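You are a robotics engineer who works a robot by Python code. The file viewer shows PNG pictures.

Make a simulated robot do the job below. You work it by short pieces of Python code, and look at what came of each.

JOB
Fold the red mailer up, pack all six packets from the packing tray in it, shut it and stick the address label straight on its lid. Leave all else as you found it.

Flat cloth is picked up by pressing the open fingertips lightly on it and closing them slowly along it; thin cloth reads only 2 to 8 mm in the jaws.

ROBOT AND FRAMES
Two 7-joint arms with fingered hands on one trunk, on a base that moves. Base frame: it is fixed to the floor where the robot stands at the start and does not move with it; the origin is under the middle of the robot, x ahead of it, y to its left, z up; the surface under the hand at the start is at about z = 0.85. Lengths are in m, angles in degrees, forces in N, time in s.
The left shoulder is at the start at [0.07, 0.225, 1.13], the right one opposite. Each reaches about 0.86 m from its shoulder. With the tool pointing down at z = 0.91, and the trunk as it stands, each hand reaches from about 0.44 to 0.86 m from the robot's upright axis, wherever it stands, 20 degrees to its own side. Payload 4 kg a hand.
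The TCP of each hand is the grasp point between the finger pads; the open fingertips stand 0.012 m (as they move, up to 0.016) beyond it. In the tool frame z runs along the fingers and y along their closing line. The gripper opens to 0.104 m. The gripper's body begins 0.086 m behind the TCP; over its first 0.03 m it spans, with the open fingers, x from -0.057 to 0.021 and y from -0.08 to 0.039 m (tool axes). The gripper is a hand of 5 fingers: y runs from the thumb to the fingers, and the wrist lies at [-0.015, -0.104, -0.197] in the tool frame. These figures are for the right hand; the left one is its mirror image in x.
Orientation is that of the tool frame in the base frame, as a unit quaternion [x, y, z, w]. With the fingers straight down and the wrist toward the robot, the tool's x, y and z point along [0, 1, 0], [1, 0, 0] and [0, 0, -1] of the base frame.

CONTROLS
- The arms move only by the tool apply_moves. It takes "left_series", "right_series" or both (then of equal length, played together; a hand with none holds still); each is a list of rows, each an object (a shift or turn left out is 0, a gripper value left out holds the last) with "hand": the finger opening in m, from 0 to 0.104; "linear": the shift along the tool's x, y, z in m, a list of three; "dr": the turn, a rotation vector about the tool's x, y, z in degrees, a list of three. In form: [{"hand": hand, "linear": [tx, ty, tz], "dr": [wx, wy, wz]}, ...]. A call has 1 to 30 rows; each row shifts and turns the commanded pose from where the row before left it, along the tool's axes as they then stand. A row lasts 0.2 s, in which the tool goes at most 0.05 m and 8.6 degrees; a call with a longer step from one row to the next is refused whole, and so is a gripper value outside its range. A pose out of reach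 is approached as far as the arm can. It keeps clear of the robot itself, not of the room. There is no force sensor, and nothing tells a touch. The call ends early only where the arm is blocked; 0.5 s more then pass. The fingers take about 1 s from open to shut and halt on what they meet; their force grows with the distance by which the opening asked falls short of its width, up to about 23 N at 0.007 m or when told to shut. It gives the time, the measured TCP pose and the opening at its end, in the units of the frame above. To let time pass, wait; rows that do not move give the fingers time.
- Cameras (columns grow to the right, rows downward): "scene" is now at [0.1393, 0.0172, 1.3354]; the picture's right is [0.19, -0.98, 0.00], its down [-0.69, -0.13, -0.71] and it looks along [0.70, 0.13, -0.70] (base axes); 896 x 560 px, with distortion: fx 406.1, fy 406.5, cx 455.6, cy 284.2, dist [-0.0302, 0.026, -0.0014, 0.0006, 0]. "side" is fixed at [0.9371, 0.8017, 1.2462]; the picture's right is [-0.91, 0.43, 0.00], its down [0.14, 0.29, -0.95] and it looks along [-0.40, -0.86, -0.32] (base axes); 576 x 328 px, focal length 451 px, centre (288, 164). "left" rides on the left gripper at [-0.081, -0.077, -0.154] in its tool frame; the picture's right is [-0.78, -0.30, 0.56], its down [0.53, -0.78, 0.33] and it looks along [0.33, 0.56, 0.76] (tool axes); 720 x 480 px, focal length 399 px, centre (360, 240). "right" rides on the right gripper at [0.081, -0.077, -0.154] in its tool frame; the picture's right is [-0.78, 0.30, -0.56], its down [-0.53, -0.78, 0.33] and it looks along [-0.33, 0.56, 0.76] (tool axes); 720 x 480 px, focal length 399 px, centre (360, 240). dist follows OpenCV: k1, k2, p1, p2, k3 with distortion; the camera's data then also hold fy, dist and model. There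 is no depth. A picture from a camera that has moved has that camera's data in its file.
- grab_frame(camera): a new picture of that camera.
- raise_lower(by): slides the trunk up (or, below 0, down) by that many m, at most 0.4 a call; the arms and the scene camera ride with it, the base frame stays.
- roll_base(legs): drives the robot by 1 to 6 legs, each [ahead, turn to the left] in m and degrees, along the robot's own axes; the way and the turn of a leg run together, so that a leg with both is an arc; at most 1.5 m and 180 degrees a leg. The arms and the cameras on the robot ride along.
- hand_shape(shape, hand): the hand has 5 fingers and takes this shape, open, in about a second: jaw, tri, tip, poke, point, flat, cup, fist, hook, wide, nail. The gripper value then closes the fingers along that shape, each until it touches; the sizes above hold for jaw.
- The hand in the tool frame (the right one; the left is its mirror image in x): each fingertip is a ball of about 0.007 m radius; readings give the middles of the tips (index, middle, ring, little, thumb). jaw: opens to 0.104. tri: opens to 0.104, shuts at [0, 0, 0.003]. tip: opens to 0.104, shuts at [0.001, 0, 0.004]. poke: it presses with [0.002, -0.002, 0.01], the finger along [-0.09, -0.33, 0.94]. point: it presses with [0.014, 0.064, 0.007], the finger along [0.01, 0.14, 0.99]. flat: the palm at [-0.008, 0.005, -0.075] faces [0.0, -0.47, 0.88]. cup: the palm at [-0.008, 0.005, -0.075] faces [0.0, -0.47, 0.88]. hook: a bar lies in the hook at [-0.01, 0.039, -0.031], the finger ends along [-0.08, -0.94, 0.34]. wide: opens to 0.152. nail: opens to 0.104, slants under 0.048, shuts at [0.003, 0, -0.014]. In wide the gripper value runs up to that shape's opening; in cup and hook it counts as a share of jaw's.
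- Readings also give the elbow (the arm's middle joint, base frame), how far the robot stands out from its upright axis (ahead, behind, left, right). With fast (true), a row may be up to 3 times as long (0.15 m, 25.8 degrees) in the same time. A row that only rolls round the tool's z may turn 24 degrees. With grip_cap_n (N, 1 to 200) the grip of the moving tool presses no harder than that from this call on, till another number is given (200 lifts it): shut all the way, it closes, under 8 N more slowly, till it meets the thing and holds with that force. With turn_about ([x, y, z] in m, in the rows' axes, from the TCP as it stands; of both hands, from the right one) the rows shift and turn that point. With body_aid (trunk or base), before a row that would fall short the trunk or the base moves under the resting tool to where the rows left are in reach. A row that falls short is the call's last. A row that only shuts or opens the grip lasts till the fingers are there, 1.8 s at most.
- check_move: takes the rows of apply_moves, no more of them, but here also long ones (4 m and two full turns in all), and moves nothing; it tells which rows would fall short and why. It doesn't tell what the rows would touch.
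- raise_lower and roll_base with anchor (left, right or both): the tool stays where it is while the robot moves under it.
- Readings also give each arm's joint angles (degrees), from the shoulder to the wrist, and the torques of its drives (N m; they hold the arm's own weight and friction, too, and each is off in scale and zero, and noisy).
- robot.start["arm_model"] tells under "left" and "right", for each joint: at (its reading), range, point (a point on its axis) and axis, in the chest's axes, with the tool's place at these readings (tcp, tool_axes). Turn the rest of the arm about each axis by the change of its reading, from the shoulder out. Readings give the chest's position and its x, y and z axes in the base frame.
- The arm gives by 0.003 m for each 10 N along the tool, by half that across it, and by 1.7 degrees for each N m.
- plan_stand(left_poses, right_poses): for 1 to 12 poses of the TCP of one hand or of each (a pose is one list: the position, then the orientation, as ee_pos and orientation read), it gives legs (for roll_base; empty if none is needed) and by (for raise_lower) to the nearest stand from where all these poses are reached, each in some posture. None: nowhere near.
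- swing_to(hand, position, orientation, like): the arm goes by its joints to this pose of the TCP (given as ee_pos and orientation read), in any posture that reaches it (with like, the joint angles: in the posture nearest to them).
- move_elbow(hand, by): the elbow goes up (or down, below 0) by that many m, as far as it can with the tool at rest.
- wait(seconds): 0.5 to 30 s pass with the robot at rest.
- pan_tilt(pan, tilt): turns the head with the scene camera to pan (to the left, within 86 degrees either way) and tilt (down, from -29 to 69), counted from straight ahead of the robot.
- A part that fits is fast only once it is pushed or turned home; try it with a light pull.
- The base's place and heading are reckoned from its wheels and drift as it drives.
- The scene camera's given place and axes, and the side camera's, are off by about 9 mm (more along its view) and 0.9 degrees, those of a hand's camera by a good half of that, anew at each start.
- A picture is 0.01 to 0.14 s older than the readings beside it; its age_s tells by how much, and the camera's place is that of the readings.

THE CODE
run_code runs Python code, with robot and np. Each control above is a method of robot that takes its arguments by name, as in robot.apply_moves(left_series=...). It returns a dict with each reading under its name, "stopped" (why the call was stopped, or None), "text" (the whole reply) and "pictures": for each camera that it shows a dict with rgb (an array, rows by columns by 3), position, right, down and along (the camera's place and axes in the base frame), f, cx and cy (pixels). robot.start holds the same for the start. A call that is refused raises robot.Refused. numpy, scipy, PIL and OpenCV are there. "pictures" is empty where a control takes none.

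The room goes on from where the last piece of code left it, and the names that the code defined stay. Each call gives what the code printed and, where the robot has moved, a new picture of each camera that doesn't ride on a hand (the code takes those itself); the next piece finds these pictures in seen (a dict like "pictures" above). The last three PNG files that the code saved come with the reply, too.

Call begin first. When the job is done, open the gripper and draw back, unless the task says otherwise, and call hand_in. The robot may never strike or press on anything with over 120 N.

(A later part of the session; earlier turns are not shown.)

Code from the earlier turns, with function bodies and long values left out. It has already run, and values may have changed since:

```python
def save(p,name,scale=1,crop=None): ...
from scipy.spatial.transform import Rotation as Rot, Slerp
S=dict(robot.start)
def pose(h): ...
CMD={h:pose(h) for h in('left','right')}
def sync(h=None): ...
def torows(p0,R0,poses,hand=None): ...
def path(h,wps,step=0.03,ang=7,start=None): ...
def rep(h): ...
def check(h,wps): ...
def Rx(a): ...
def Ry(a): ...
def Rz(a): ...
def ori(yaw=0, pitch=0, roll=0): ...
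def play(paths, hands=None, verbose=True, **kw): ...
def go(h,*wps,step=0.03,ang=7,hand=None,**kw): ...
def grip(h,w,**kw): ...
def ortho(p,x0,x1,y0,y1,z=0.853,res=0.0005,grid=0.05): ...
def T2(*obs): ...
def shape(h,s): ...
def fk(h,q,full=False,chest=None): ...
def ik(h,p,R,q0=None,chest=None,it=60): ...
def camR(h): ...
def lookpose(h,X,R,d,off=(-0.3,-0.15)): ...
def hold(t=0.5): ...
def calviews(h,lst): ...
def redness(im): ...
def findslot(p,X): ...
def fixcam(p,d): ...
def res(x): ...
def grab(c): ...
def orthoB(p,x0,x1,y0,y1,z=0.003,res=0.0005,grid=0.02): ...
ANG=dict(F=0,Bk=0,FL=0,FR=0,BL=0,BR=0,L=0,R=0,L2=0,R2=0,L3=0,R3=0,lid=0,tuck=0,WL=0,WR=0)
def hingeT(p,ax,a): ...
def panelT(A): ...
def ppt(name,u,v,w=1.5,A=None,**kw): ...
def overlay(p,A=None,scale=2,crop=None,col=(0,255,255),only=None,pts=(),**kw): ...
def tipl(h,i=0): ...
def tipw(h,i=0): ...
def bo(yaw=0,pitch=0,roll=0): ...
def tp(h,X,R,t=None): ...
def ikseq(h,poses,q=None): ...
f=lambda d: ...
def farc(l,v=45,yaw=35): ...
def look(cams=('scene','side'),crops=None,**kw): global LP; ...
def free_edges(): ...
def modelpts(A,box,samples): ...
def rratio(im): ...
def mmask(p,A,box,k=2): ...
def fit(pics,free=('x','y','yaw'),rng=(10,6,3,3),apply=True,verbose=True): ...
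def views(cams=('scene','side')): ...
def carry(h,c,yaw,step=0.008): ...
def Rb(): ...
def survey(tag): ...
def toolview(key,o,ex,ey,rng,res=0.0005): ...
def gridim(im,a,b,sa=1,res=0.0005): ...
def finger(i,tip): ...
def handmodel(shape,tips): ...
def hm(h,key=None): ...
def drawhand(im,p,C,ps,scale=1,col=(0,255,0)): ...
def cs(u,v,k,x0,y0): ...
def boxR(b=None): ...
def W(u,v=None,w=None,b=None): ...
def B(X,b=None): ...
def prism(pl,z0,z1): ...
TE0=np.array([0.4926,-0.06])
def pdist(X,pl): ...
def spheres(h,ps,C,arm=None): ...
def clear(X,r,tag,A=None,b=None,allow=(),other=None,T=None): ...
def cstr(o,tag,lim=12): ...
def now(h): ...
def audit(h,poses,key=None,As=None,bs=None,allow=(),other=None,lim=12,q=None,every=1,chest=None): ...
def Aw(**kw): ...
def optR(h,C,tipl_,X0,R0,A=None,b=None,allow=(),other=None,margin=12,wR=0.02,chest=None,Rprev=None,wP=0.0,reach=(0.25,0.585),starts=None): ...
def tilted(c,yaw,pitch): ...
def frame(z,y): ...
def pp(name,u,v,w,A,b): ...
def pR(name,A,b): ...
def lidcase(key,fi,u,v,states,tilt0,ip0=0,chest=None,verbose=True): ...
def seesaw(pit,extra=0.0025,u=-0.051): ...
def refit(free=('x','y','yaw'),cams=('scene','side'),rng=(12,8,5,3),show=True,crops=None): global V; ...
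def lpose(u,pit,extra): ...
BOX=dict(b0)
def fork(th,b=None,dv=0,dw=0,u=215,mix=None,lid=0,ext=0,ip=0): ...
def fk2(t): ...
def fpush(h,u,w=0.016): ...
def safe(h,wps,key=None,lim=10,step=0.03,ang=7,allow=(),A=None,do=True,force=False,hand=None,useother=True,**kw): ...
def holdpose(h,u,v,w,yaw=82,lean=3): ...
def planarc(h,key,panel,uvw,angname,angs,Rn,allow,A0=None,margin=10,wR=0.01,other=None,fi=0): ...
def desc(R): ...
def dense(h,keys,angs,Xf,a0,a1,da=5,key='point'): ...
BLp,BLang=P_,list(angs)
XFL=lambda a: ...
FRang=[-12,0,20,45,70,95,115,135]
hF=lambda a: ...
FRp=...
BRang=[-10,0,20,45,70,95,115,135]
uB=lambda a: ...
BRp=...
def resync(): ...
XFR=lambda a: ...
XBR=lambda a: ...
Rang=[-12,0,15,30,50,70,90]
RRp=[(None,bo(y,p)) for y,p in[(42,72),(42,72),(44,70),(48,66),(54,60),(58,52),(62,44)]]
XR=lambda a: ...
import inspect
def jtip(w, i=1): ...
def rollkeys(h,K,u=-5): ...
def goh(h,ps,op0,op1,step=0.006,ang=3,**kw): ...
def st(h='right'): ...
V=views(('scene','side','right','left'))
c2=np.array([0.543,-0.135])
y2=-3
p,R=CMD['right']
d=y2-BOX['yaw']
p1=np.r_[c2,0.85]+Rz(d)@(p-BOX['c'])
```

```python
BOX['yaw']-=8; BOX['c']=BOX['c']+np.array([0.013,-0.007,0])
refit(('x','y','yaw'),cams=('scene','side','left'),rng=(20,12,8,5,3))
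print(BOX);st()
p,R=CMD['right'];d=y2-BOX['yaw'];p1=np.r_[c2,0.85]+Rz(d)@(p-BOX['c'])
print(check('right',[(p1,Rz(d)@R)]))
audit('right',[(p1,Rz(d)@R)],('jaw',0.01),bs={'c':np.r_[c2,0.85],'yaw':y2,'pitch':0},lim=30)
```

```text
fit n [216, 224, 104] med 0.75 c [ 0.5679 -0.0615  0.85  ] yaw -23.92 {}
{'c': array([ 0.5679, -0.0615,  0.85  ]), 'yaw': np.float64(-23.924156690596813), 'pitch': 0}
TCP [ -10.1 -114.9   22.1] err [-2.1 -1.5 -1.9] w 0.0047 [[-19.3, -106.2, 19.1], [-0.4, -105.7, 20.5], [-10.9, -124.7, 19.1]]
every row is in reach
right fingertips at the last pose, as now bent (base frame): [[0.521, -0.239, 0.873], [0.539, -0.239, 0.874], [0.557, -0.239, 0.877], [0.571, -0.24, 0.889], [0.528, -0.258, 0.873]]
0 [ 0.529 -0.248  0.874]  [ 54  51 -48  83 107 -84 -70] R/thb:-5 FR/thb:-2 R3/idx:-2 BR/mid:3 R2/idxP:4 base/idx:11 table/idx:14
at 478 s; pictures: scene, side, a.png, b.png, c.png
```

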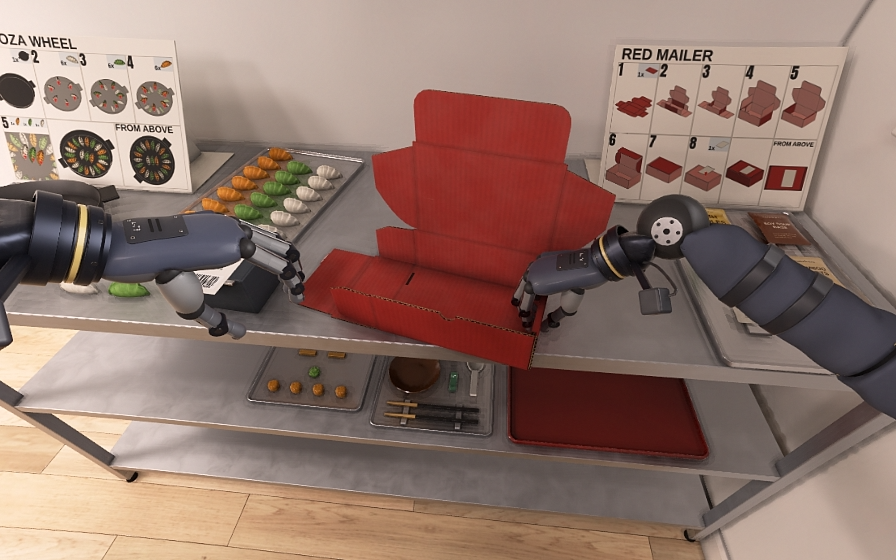

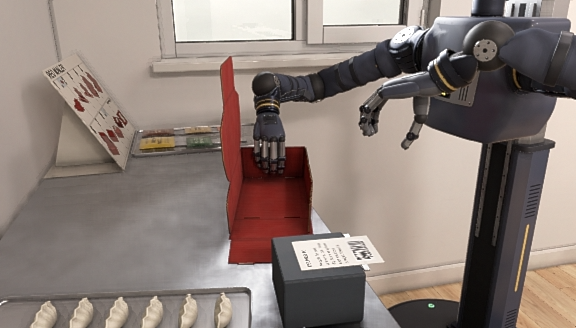

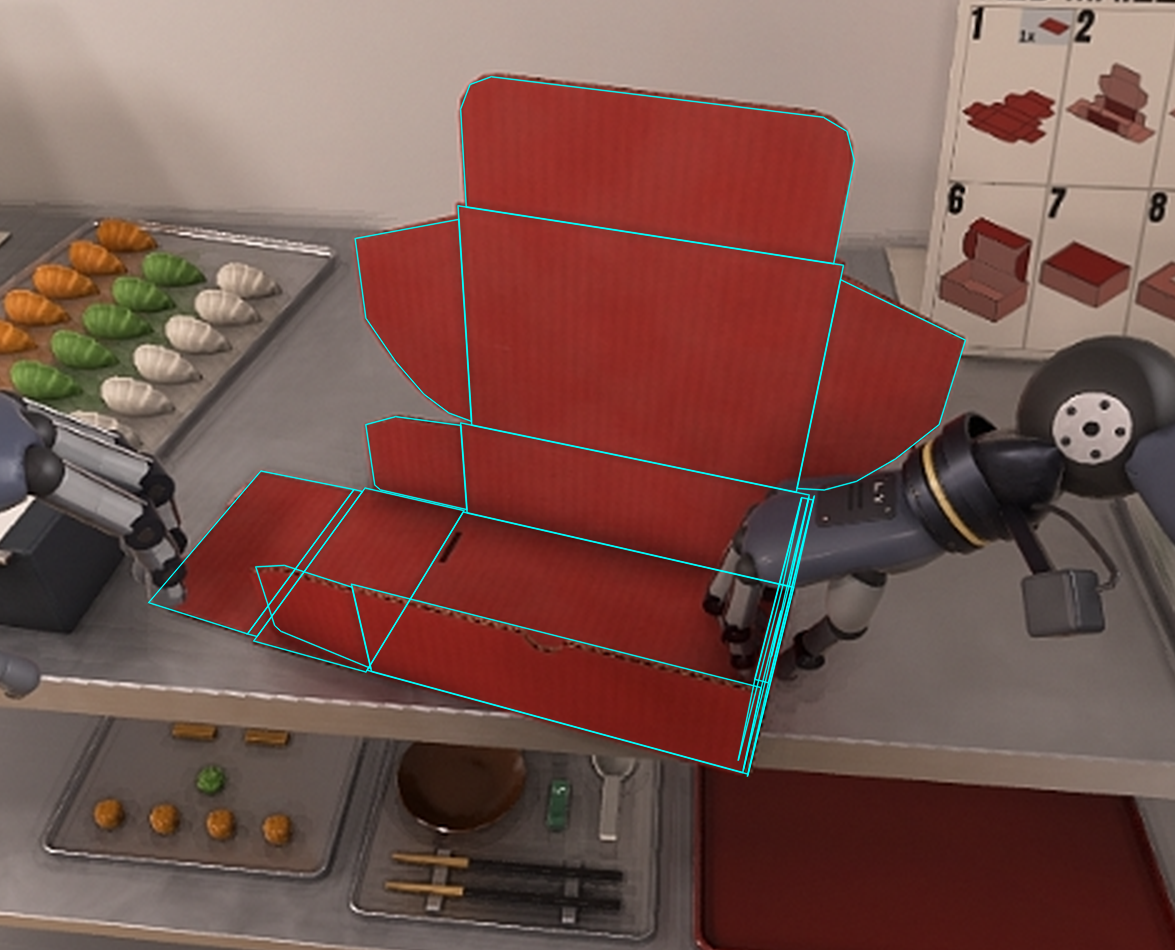

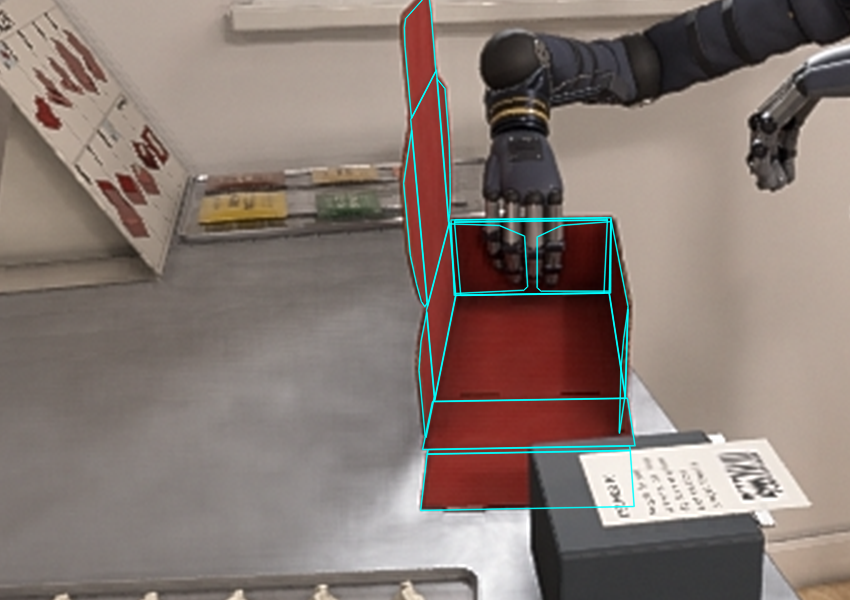

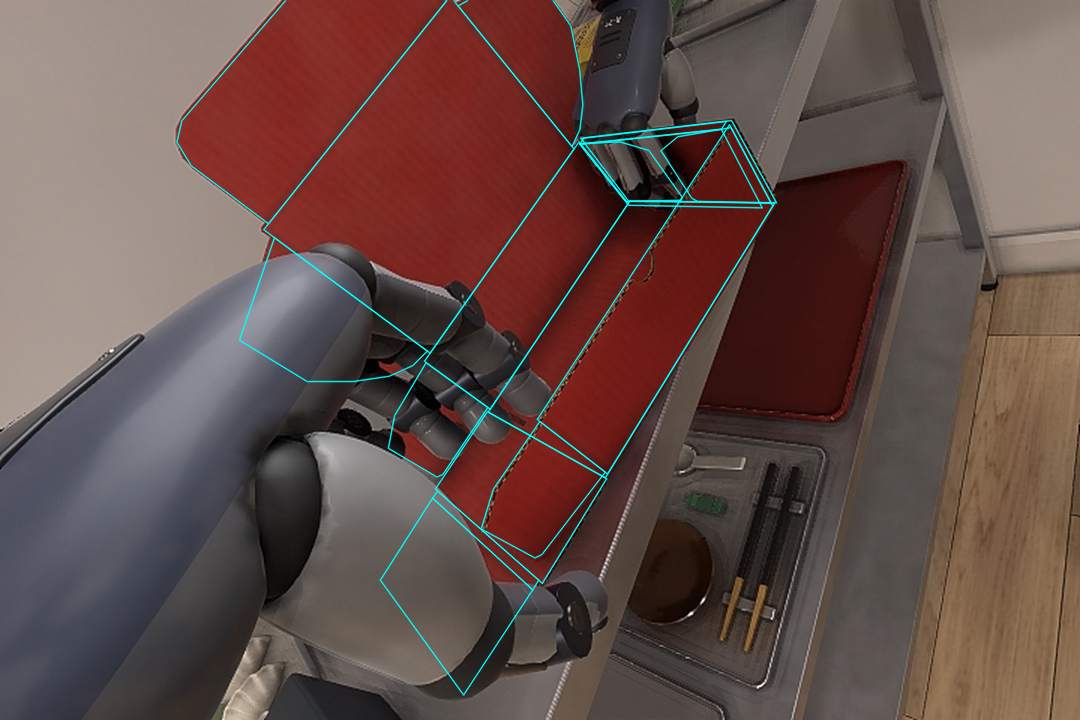

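```python
carry('right',c2,y2)
refit(('x','y','yaw'),cams=('scene','side','left'),rng=(20,12,8,5,3))
print(BOX,S['right_elbow']);st()
def edge_u(v):
    n=Rz(-10.4)@np.array([1,0,0]);a=W(0,v,0);d=boxR()[:,0]
    return -(n[:2]@(a[:2]-np.array(TE0)[:2]))/(n[:2]@d[:2])
print([round(edge_u(v)*1000) for v in (-0.118,0,0.118,0.183,0.28)])
```

```text
right at [ 0.5252 -0.2478  0.8733] err [-0.0038 -0.     -0.0007] ang 0.5 w 0.0042 q [54.0, 50.7, -46.5, 83.8, 106.4, -84.7, -68.0]
fit n [197, 255, 137] med 0.69 c [ 0.5543 -0.1351  0.85  ] yaw -8.18 {}
{'c': array([ 0.5543, -0.1351,  0.85  ]), 'yaw': np.float64(-8.182501794460514), 'pitch': 0} [0.2551, -0.4693, 1.0106]
TCP [ -12.8 -115.7   23.3] err [-3.7 -0.5 -0.7] w 0.0042 [[-15.5, -107.2, 20.2], [-3.5, -105.5, 21.2], [-10.6, -124.0, 19.6]]
[-79, -74, -70, -67, -63]
at 481 s; pictures: scene, side, a.png, b.png, c.png
```

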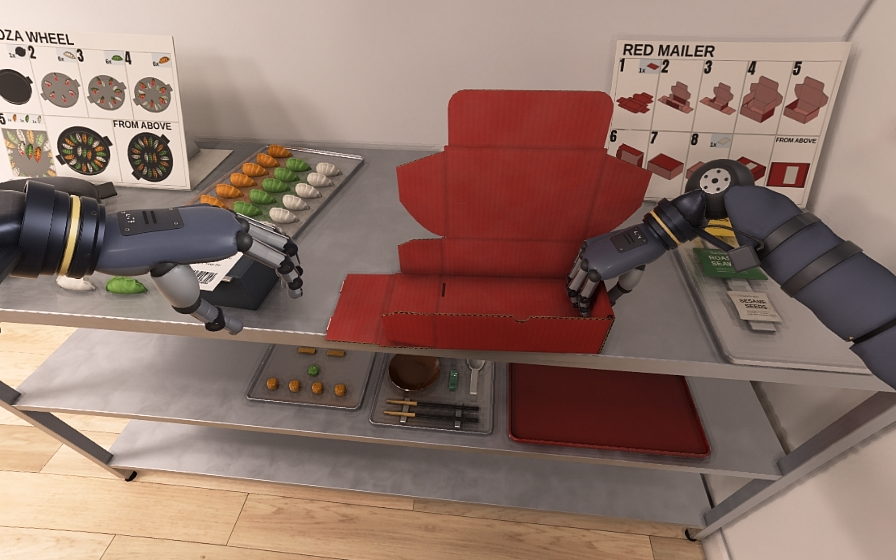

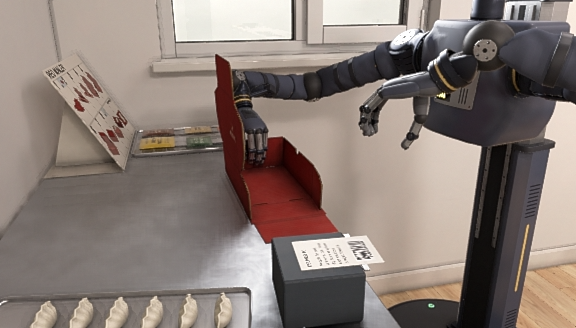

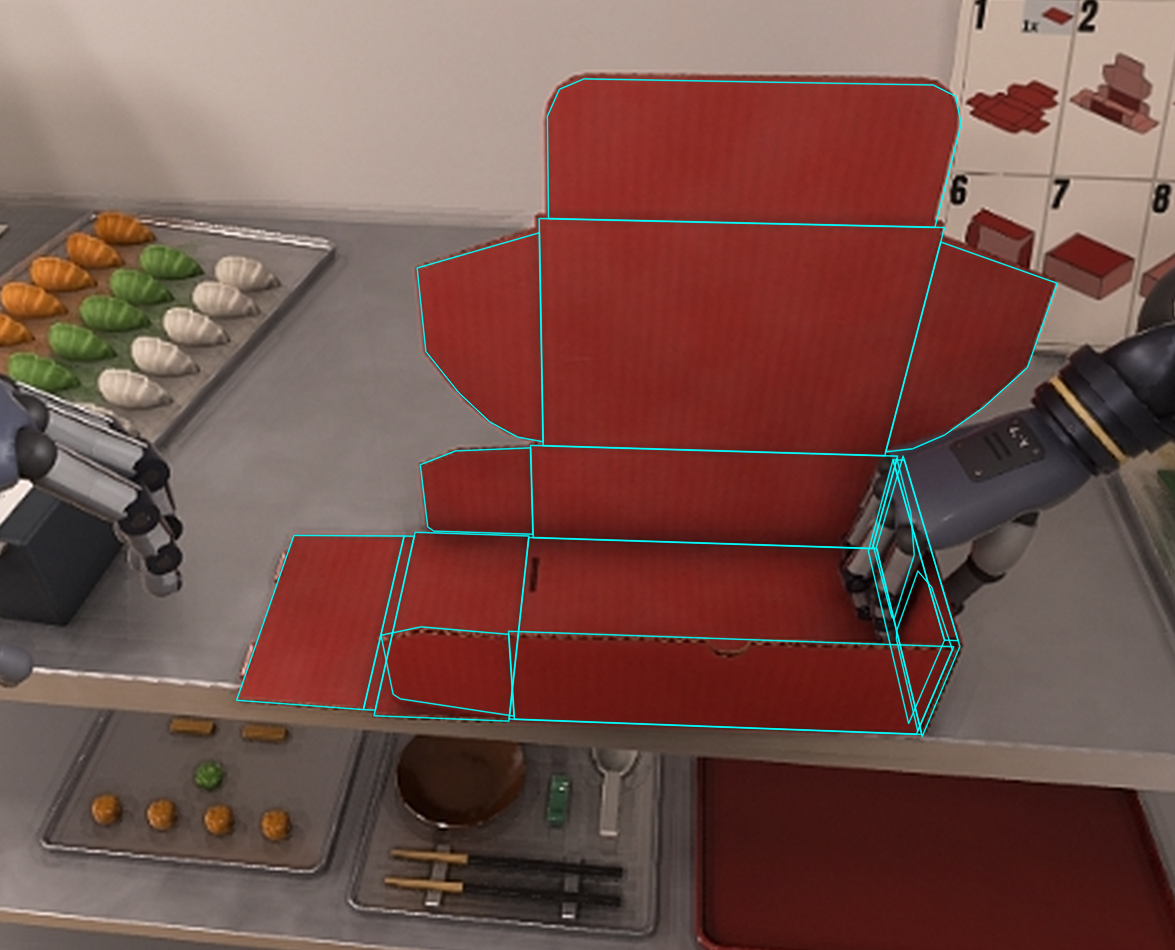

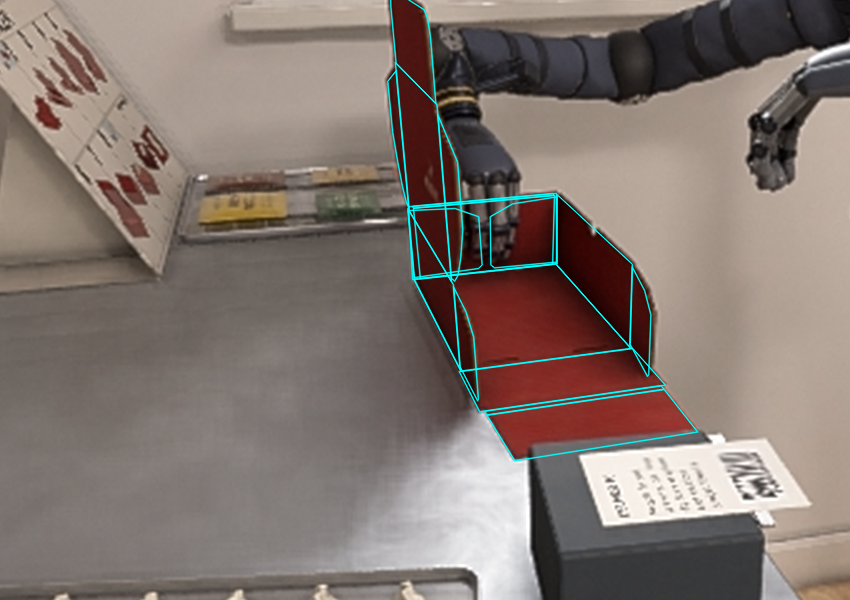

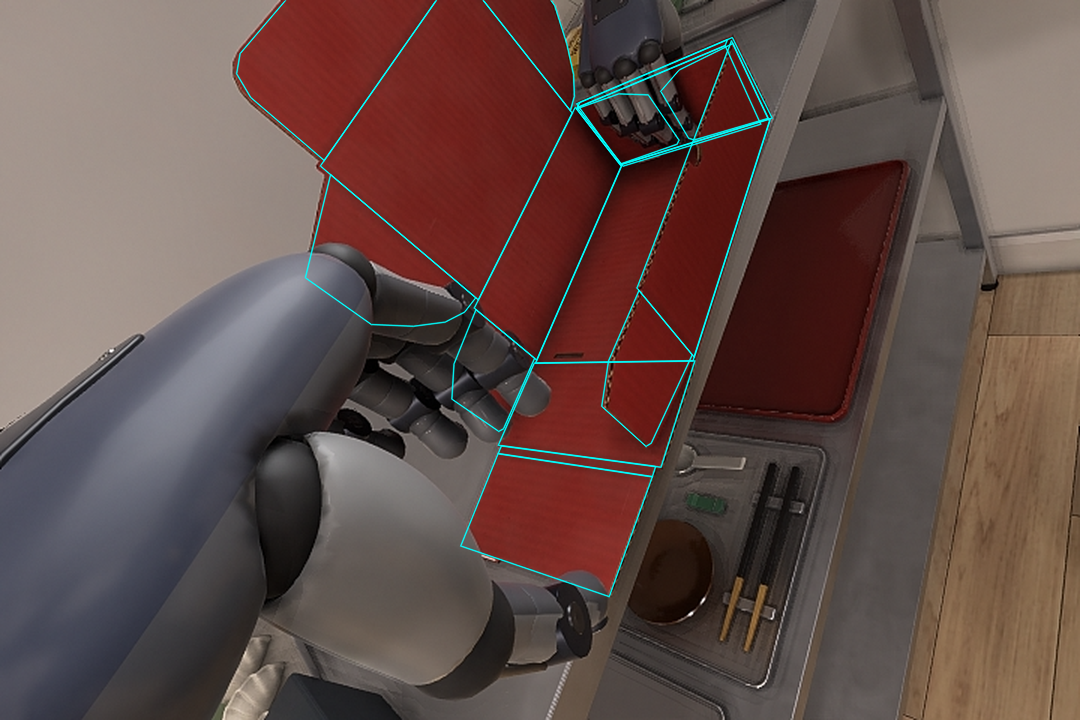

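```python
carry('right',np.array([0.541,-0.135]),-2.5)
grip('right',0.04)
refit(('x','y','yaw','Bk'),cams=('scene','side','left'),rng=(12,8,5,3),show=False)
print(BOX,S['right_elbow']);st()
print([round(edge_u(v)*1000) for v in (-0.118,0,0.118,0.183,0.28)])
sync('right')
p,R=CMD['right']
safe('right',[(p+[0,0,0.03],R),(W(-0.014,-0.114,0.105),bo(88,3))],('jaw',0.04),lim=0,allow=[('base',[0,1,2,3,4])],step=0.015)
```

```text
right at [ 0.5239 -0.2509  0.8736] err [-0.0031 -0.0013 -0.0004] ang 0.6 w 0.0039 q [55.2, 49.1, -46.9, 81.0, 107.3, -89.1, -73.2]
right w 0.0387
fit n [190, 241, 129] med 0.74 c [ 0.5352 -0.1361  0.85  ] yaw -1.08 {'Bk': np.float64(87.5)}
{'c': array([ 0.5352, -0.1361,  0.85  ]), 'yaw': np.float64(-1.0768477138115173), 'pitch': 0} [0.2629, -0.4657, 1.011]
TCP [  -9.3 -115.    23.9] err [-3.2 -1.3 -0.1] w 0.0387 [[-19.3, -88.4, 22.9], [-3.2, -86.7, 22.8], [-5.0, -141.8, 18.2]]
[-76, -56, -37, -26, -10]
right clear:  
right at [ 0.5188 -0.2497  0.9565] err [-0.0002  0.0001  0.0015] ang 0.2 w 0.0387 q [62.0, 53.6, -45.6, 90.4, 106.5, -88.1, -54.0]
at 485 s; pictures: scene, side
```

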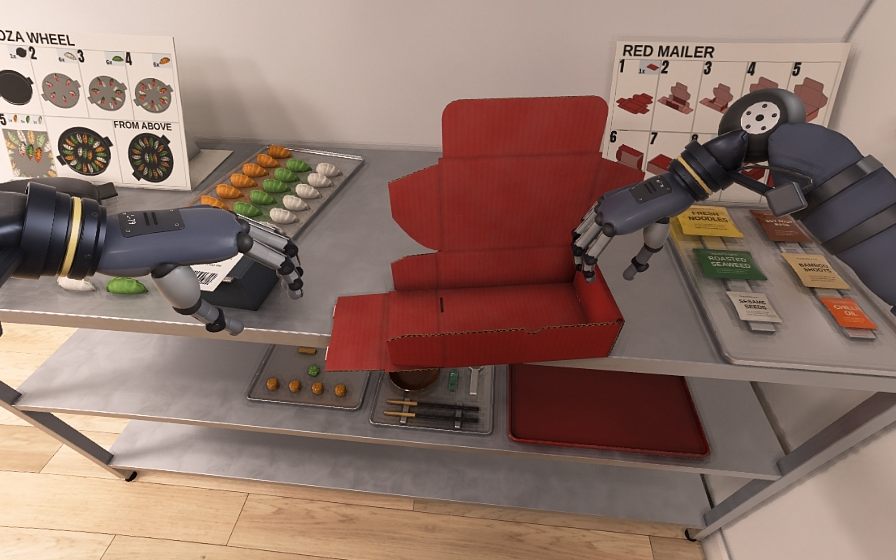

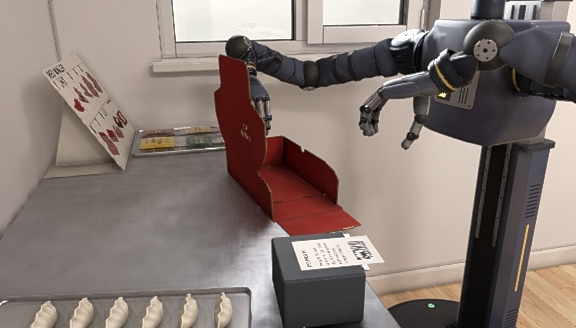

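```python
grip('right',0.09)
safe('right',[holdpose('right',-0.008,-0.03,0.105,82,0),holdpose('right',-0.008,-0.024,0.03,82,0),holdpose('right',-0.008,-0.024,0.016,82,0)],('jaw',0.09),lim=3,allow=[('base',[0,1,2,3,4]),('table',[0,1,2,3,4])],step=0.02)
resync()
go('right',holdpose('right',-0.008,-0.024,0.001,82,0),step=0.004);st()
```

```text
right w 0.0902
right clear:  
right at [ 0.5287 -0.1579  0.8657] err [ 0.002   0.0021 -0.0003] ang 0.2 w 0.0908 q [56.6, 44.7, -53.7, 94.7, 91.5, -74.1, -41.7]
right at [ 0.5267 -0.1581  0.8633] err [-0.      0.0019  0.0123] ang 1.3 w 0.0905 q [55.5, 45.3, -53.2, 95.1, 91.5, -72.8, -42.5]
TCP [ -8.  -22.1  13.3] err [-0.   1.9 12.3] w 0.0905 [[-6.7, 30.4, 9.8], [10.3, 28.9, 11.4], [-15.5, -75.6, 10.0]]
at 490 s; pictures: scene, side
```

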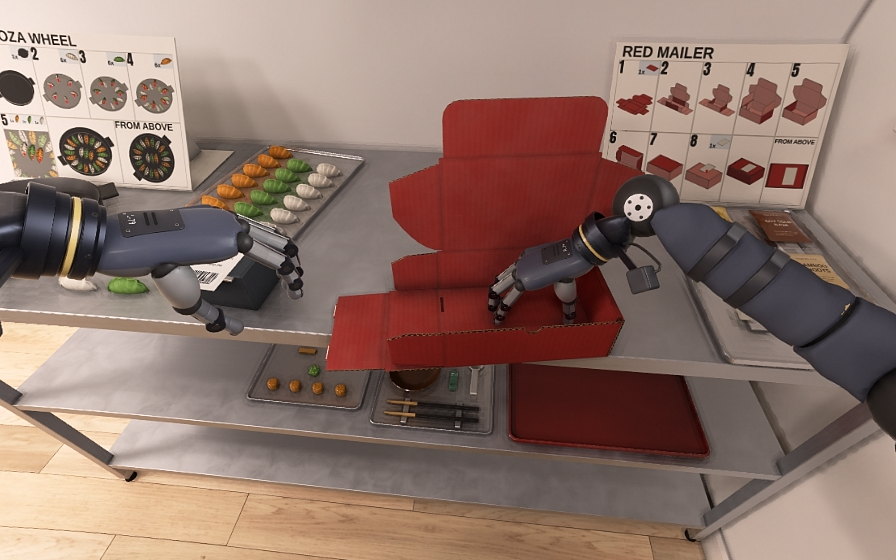

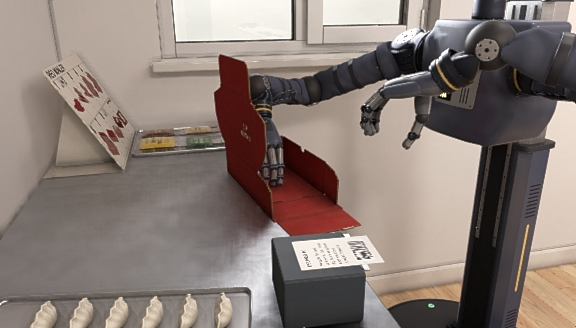

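```python
refit(('x','y','yaw','FL'),cams=('scene','side','left'),rng=(8,5,3),show=False)
Mb=np.diag([1,-1,1.]);Mx=np.diag([-1,1,1.])
def mir(R,y0=-18): return boxR()@Mb@(Rz(-y0)@R)@Mx
XFL=lambda a: pp('FL',-76.5-hF(a),173,-7,Aw(FL=a,F=90),BOX)
def XBL(a):
    u,v,w=uB(a);return pp('BL',u,-v,w,Aw(BL=a,Bk=89),BOX)
XL=lambda a: pp('L',-67,183,-7,Aw(L=a),BOX)
FLp=[tp('left',XFL(a),mir(k[1]),'point') for a,k in zip(FRang,FRp)];FLang=list(FRang)
BLp=[tp('left',XBL(a),mir(k[1]),'point') for a,k in zip(BRang,BRp)];BLang=list(BRang)
LLp=[tp('left',XL(a),mir(k[1]),'point') for a,k in zip(Rang,RRp)]
oth=now('right')[:2]
print('FL');q=audit('left',FLp,'point',As=[Aw(FL=a) for a in FLang],other=oth,allow=[('FL',[0])],lim=15)
print('BL');q=audit('left',BLp,'point',As=[Aw(FL=90,BL=a) for a in BLang],other=oth,allow=[('BL',[0])],lim=15,q=q)
print('L');q=audit('left',LLp,'point',As=[Aw(FL=90,BL=90,L=a) for a in Rang],other=oth,allow=[('L',[0])],lim=15)
```

```text
fit n [187, 227, 125] med 0.73 c [ 0.5352 -0.1359  0.85  ] yaw -1.20 {'FL': np.float64(7.1)}
FL
0 [0.42  0.088 0.833]  [ 31  62 -71 134 -18 -29  60] FL/idxP:7
1 [0.433 0.092 0.834]  [ 38  64 -75 131  -7 -23  57] FL/idxP:7 L/idx:8
2 [0.457 0.094 0.837]  [ 65  63 -95 124  19 -12  44] L/idx:6 FL/idxP:8 L3/midP:11
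3 [0.487 0.087 0.845]  [  99   51 -129  114   42    2   37] FL/idxP:8 L/idx:9 L3/thbP:12 table/idx:12 L2/thbP:14
4 [0.511 0.069 0.853]  [ 112   34 -146  103   43   18   46] FL/idxP:8 L/idx:14
5 [0.527 0.045 0.858]  [ 111   27 -145   93   29   29   61] FL/idxP:8
6 [0.532 0.023 0.858]  [ 109   20 -146   85   27   38   63] FL/idxP:8
7 [0.528 0.002 0.856]  [ 106   17 -145   79   26   45   63] FL/idxP:8
BL
0 [0.639 0.101 0.888] IK 8 [  89   -4 -146    7  -10   93  117] BL/idxP:6
1 [0.628 0.104 0.886] IK 2 [  89   -3 -145    7   -9   94  116] BL/idxP:6
2 [0.605 0.102 0.875]  [  99   11 -141   42   -5   74  113] BL/idxP:6 L/idx:15
3 [0.581 0.089 0.864]  [ 102   23 -136   64   -2   55  104] BL/idxP:6
4 [0.565 0.069 0.86 ]  [ 102   30 -132   79   -2   39   95] BL/idxP:7
5 [0.559 0.044 0.862]  [ 102   31 -130   85   -3   29   92] BL/idxP:8
6 [0.561 0.024 0.861]  [ 101   30 -128   87   -3   24   90] BL/idxP:8
7 [0.568 0.006 0.859]  [  98   30 -125   89   -3   17   88] BL/idxP:8 WL/litP:10 FL/thb:12
L
0 [0.467 0.07  0.769]  [ 30  45 -87  93  62  56 -19] L/idxP:-5 L2/idxP:-3 L3/idxP:1
1 [0.467 0.073 0.783]  [ 31  47 -87  96  63  55 -20] L/idxP:-3 L2/idxP:-1 L3/idxP:2
2 [0.467 0.074 0.801]  [ 33  50 -87 100  64  50 -19] L/idxP:-0 L2/idxP:1 L3/idxP:3
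3 [0.466 0.073 0.819]  [ 37  54 -87 105  64  43 -16] L/idxP:3 L2/idx:3 L3/idxP:5
4 [0.465 0.066 0.841]  [ 45  57 -89 110  62  32 -10] L2/idx:5 L/idxP:6 L3/idxP:8
5 [0.464 0.055 0.86 ]  [ 51  59 -89 115  64  19  -7] L2/idx:7 L/idxP:10 L3/idx:11
6 [0.463 0.04  0.873]  [ 60  58 -91 118  65   6  -2] FL/idx:4 L2/idx:8 F/idx:8 L/idxP:12 L3/idx:13
at 490 s; pictures: none, as the robot has not moved
```

```python
shape('left','point');sync('left')
pre=(FLp[0][0]+boxR()@np.array([-0.02,0.02,0.06]),FLp[0][1])
ps=dense('left',FLp,FLang,XFL,-12,134)
print(check('left',[pre]+ps[::4]+[ps[-1]])[:300])
safe('left',[pre,FLp[0]],'point',lim=5)
```

```text
left hand would fall short: row 1 (row 1: joint 4 at its end (1 is at the shoulder); short by 0.045 m and 7.0 degrees; another posture of the arm reaches the last pose; with body_aid the robot looks for a place from which the rows are in reach)
left fingertips at the last pose, as now bent (base fra
left clear:  left hand would fall short: row 1 (row 1: joint 4 at its end (1 is at the shoulder); short by 0.045 m and 7.0 degrees; another posture of the arm reaches the last pose; with body_aid the robot looks for a place from which the rows are in reach)
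left fingertips at the last pose, as now bent (base frame): [[0.445, 0.035, 0.868], [0.398, 0.115, 0.875]
  NOT MOVED
at 492 s; pictures: scene, side
```

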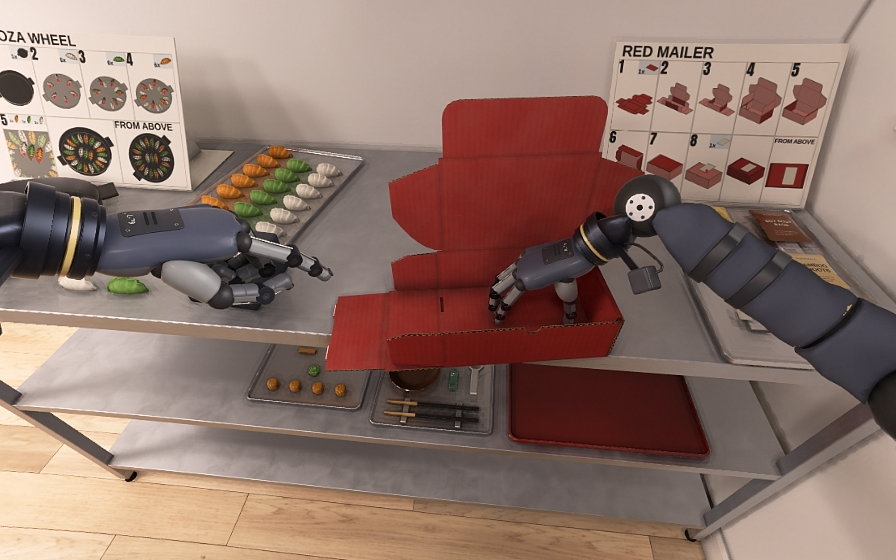

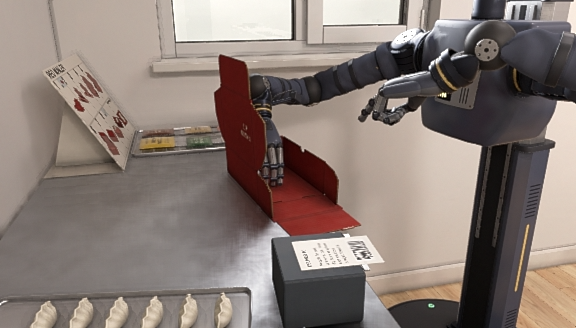

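```python
oth=now('right')[:2]
def Rn_(yaw,pit,xt=0): 
    R=bo(yaw,pit); return R@Ry(-xt) if False else Rot.from_rotvec(np.radians(xt)*(Rz(yaw+BOX['yaw'])@np.array([1,0,0]))).as_matrix()@R
print(desc(Rn_(-60,20,10)),desc(FLp[0][1]),desc(BLp[0][1]))
FLp,_=planarc('left','point','FL',lambda a:(-76.5-hF(a),173,-7),'FL',FLang,lambda a:Rn_(np.interp(a,[-12,45,135],[-62,-68,-88]),np.interp(a,[-12,70,135],[36,22,22]),np.interp(a,[-12,45],[10,0])),[('FL',[0])],A0=Aw(F=90),other=oth,margin=8)
print([desc(k[1]) for k in FLp])
q=audit('left',FLp,'point',As=[Aw(FL=a) for a in FLang],other=oth,allow=[('FL',[0])],lim=15)
pre=(FLp[0][0]+boxR()@np.array([-0.01,0.02,0.05]),FLp[0][1])
ps=dense('left',FLp,FLang,XFL,-12,134)
print(check('left',[pre]+ps[::4]+[ps[-1]])[:300])
```

```text
yaw -60 pitch 20 xtilt 10 yaw -44 pitch 35 xtilt 11 yaw -73 pitch -19 xtilt -20
['yaw -52 pitch 40 xtilt 19', 'yaw -57 pitch 37 xtilt 15', 'yaw -62 pitch 32 xtilt 11', 'yaw -65 pitch 26 xtilt 5', 'yaw -69 pitch 24 xtilt 3', 'yaw -74 pitch 23 xtilt 1', 'yaw -79 pitch 23 xtilt 0', 'yaw -86 pitch 26 xtilt -3']
0 [0.433 0.091 0.832]  [ 16  60 -54 129  -9 -13  38] FL/idxP:7
1 [0.447 0.095 0.833]  [ 34  64 -68 125   3  -7  37] FL/idxP:7 L/idx:8
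2 [0.467 0.095 0.836]  [ 65  63 -96 120  19  -4  36] L/idx:6 FL/idxP:8 L3/midP:10
3 [0.49  0.086 0.842]  [  91   54 -121  113   30    2   40] L3/thbP:8 FL/idxP:9 L/idx:9 L2/thbP:11 table/idx:12
4 [0.509 0.067 0.849]  [ 101   44 -132  107   34   10   46] FL/idxP:9 L/idx:14
5 [0.52  0.043 0.853]  [ 105   35 -137  100   35   17   51] FL/idxP:9
6 [0.522 0.023 0.853]  [ 105   30 -139   95   34   24   54] FL/idxP:8
7 [0.517 0.003 0.85 ]  [ 104   24 -140   88   33   34   57] FL/idxP:8
every row is in reach
left fingertips at the last pose, as now bent (base frame): [[0.512, -0.056, 0.879], [0.53, 0.034, 0.896], [0.546, 0.04, 0.898], [0.559, 0.042, 0.9], [0.506, -0.016, 0.889]]
at 492 s; pictures: scene, side
```

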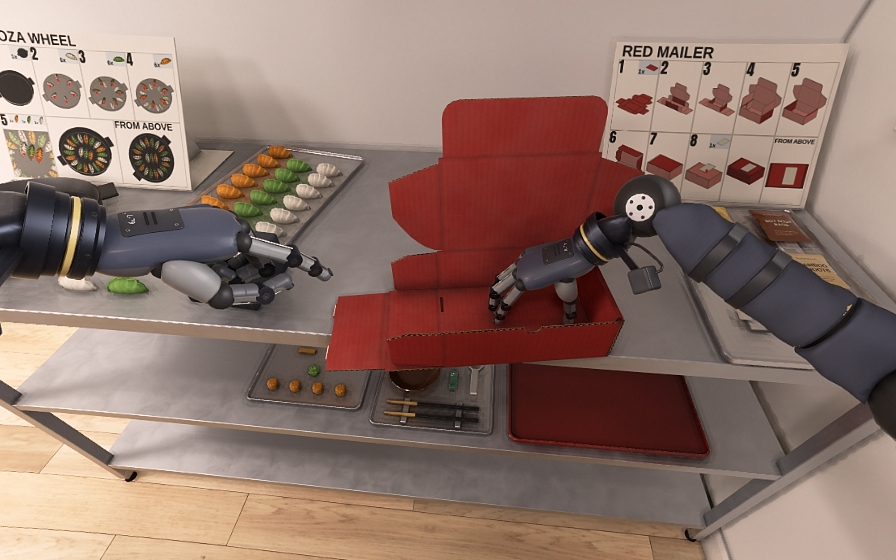

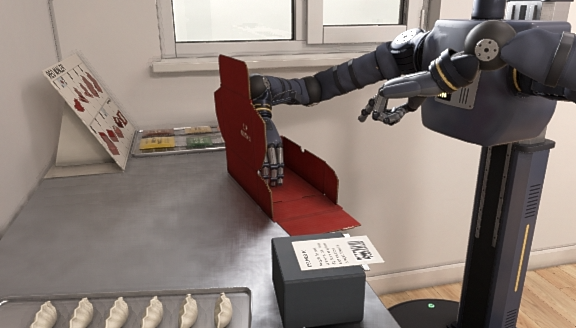

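```python
safe('left',[pre,FLp[0]],'point',lim=4)
sync('left')
go('left',*dense('left',FLp,FLang,XFL,-12,50),step=0.008,ang=5)
ANG['FL']=50
refit(('x','y','yaw','FL','F'),cams=('scene','side','left'),rng=(8,5,3),crops={'scene':(280,180,640,400)})
st('left');st('right')
```

```text
left clear:  
left at [0.4359 0.0904 0.8321] err [ 0.0024 -0.001  -0.0002] ang 0.2 w 0.0962 q [19.3, 60.8, -57.3, 128.3, -15.8, -13.0, 45.2]
left at [0.4944 0.0831 0.8453] err [0.0002 0.0002 0.0018] ang 0.3 w 0.0962 q [92.7, 52.6, -122.8, 111.7, 20.7, 3.7, 51.7]
fit n [176, 214, 90] med 0.60 c [ 0.5345 -0.136   0.85  ] yaw -1.42 {'FL': np.float64(-0.9), 'F': np.float64(91.3)}
TCP [-45.5 218.   -4.7] err [0.2 0.2 1.8] w 0.0962 [[-36.8, 161.0, 21.3], [-54.3, 249.2, 44.6], [-57.4, 194.3, 31.7]]
TCP [ -7.6 -22.8  13.3] err [-0.4  1.4 12.3] w 0.0880 [[-7.0, 27.0, 9.7], [10.7, 28.6, 11.3], [-14.6, -75.7, 9.6]]
at 498 s; pictures: scene, side, a.png, b.png, c.png
```

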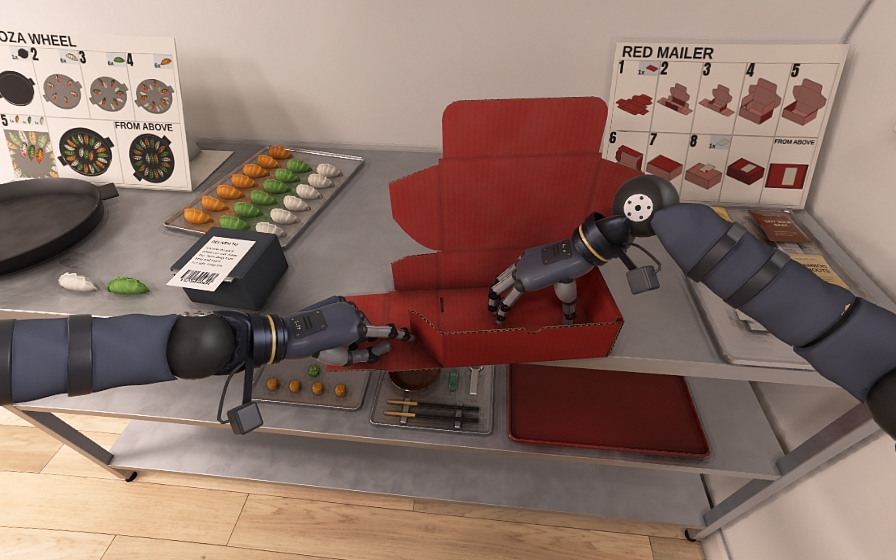

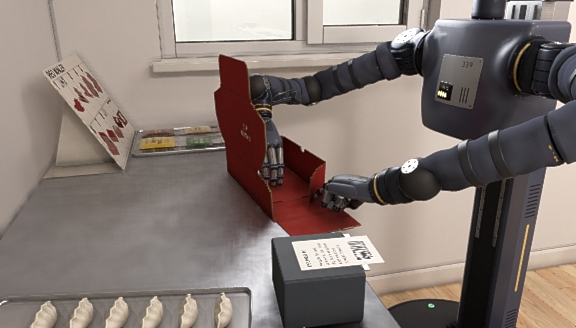

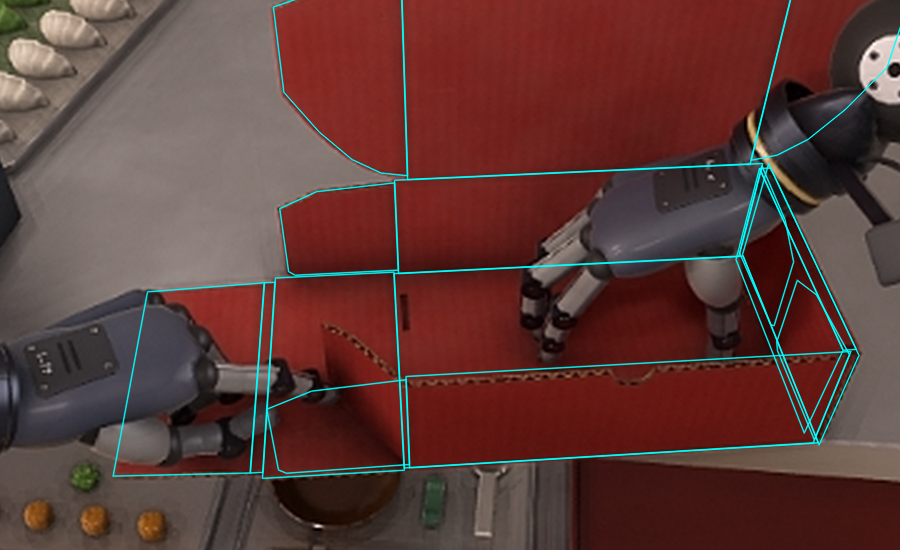

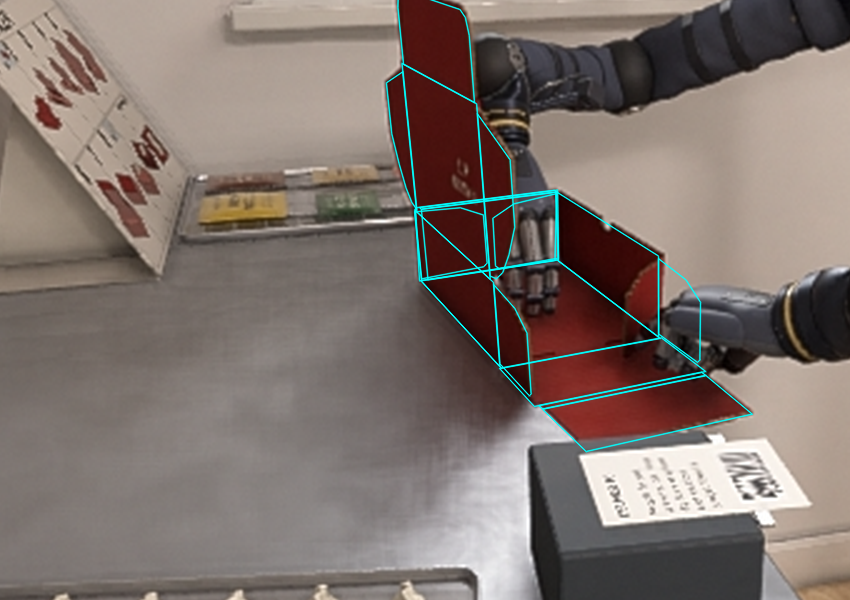

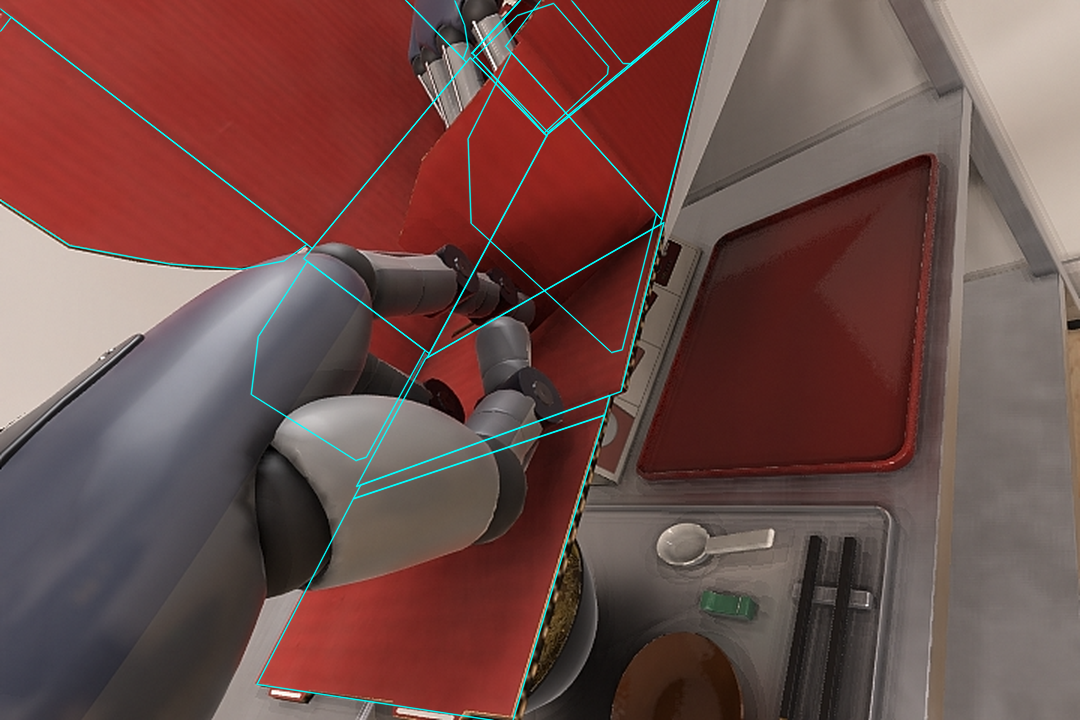

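```python
ANG['F']=90
go('left',*dense('left',FLp,FLang,XFL,50,100),step=0.008,ang=5);st('left')
if np.linalg.norm(pose('left')[0]-CMD['left'][0])<0.005:
    go('left',*dense('left',FLp,FLang,XFL,100,134),step=0.008,ang=5);st('left')
    Va=grab('scene')
    go('left',*dense('left',FLp,FLang,XFL,134,70),step=0.012,ang=6)
ANG['FL']=90
V=views(('scene','side','right'))
save(overlay(Va,scale=3,crop=(330,220,640,390),FL=134),'a.png');save(overlay(V[0],scale=3,crop=(330,220,640,390)),'b.png');save(overlay(V[2],scale=1.4),'c.png')
```

```text
left at [0.5228 0.0394 0.8542] err [0.0022 0.0012 0.0009] ang 0.3 w 0.0 q [102.6, 36.3, -133.3, 99.1, 23.0, 17.2, 61.1]
TCP [-16.1 175.    4.2] err [2.2 1.2 0.9] w 0.0000 [[-14.6, 114.3, 29.9], [-16.3, 205.5, 54.8], [-28.9, 152.2, 40.8]]
left at [0.5184 0.0028 0.8494] err [ 0.0012 -0.001  -0.0005] ang 0.3 w 0.096 q [100.5, 28.0, -133.7, 88.6, 21.0, 31.8, 65.9]
TCP [-19.5 138.3  -0.6] err [ 1.3 -0.9 -0.5] w 0.0960 [[-26.7, 82.1, 27.1], [-10.5, 170.7, 47.9], [-33.1, 119.9, 38.1]]
left at [0.5103 0.0684 0.8484] err [ 0.0017  0.0009 -0.0002] ang 0.3 w 0.0003 q [99.6, 45.4, -129.3, 106.4, 20.9, 9.3, 58.3]
at 506 s; pictures: scene, side, a.png, b.png, c.png
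```

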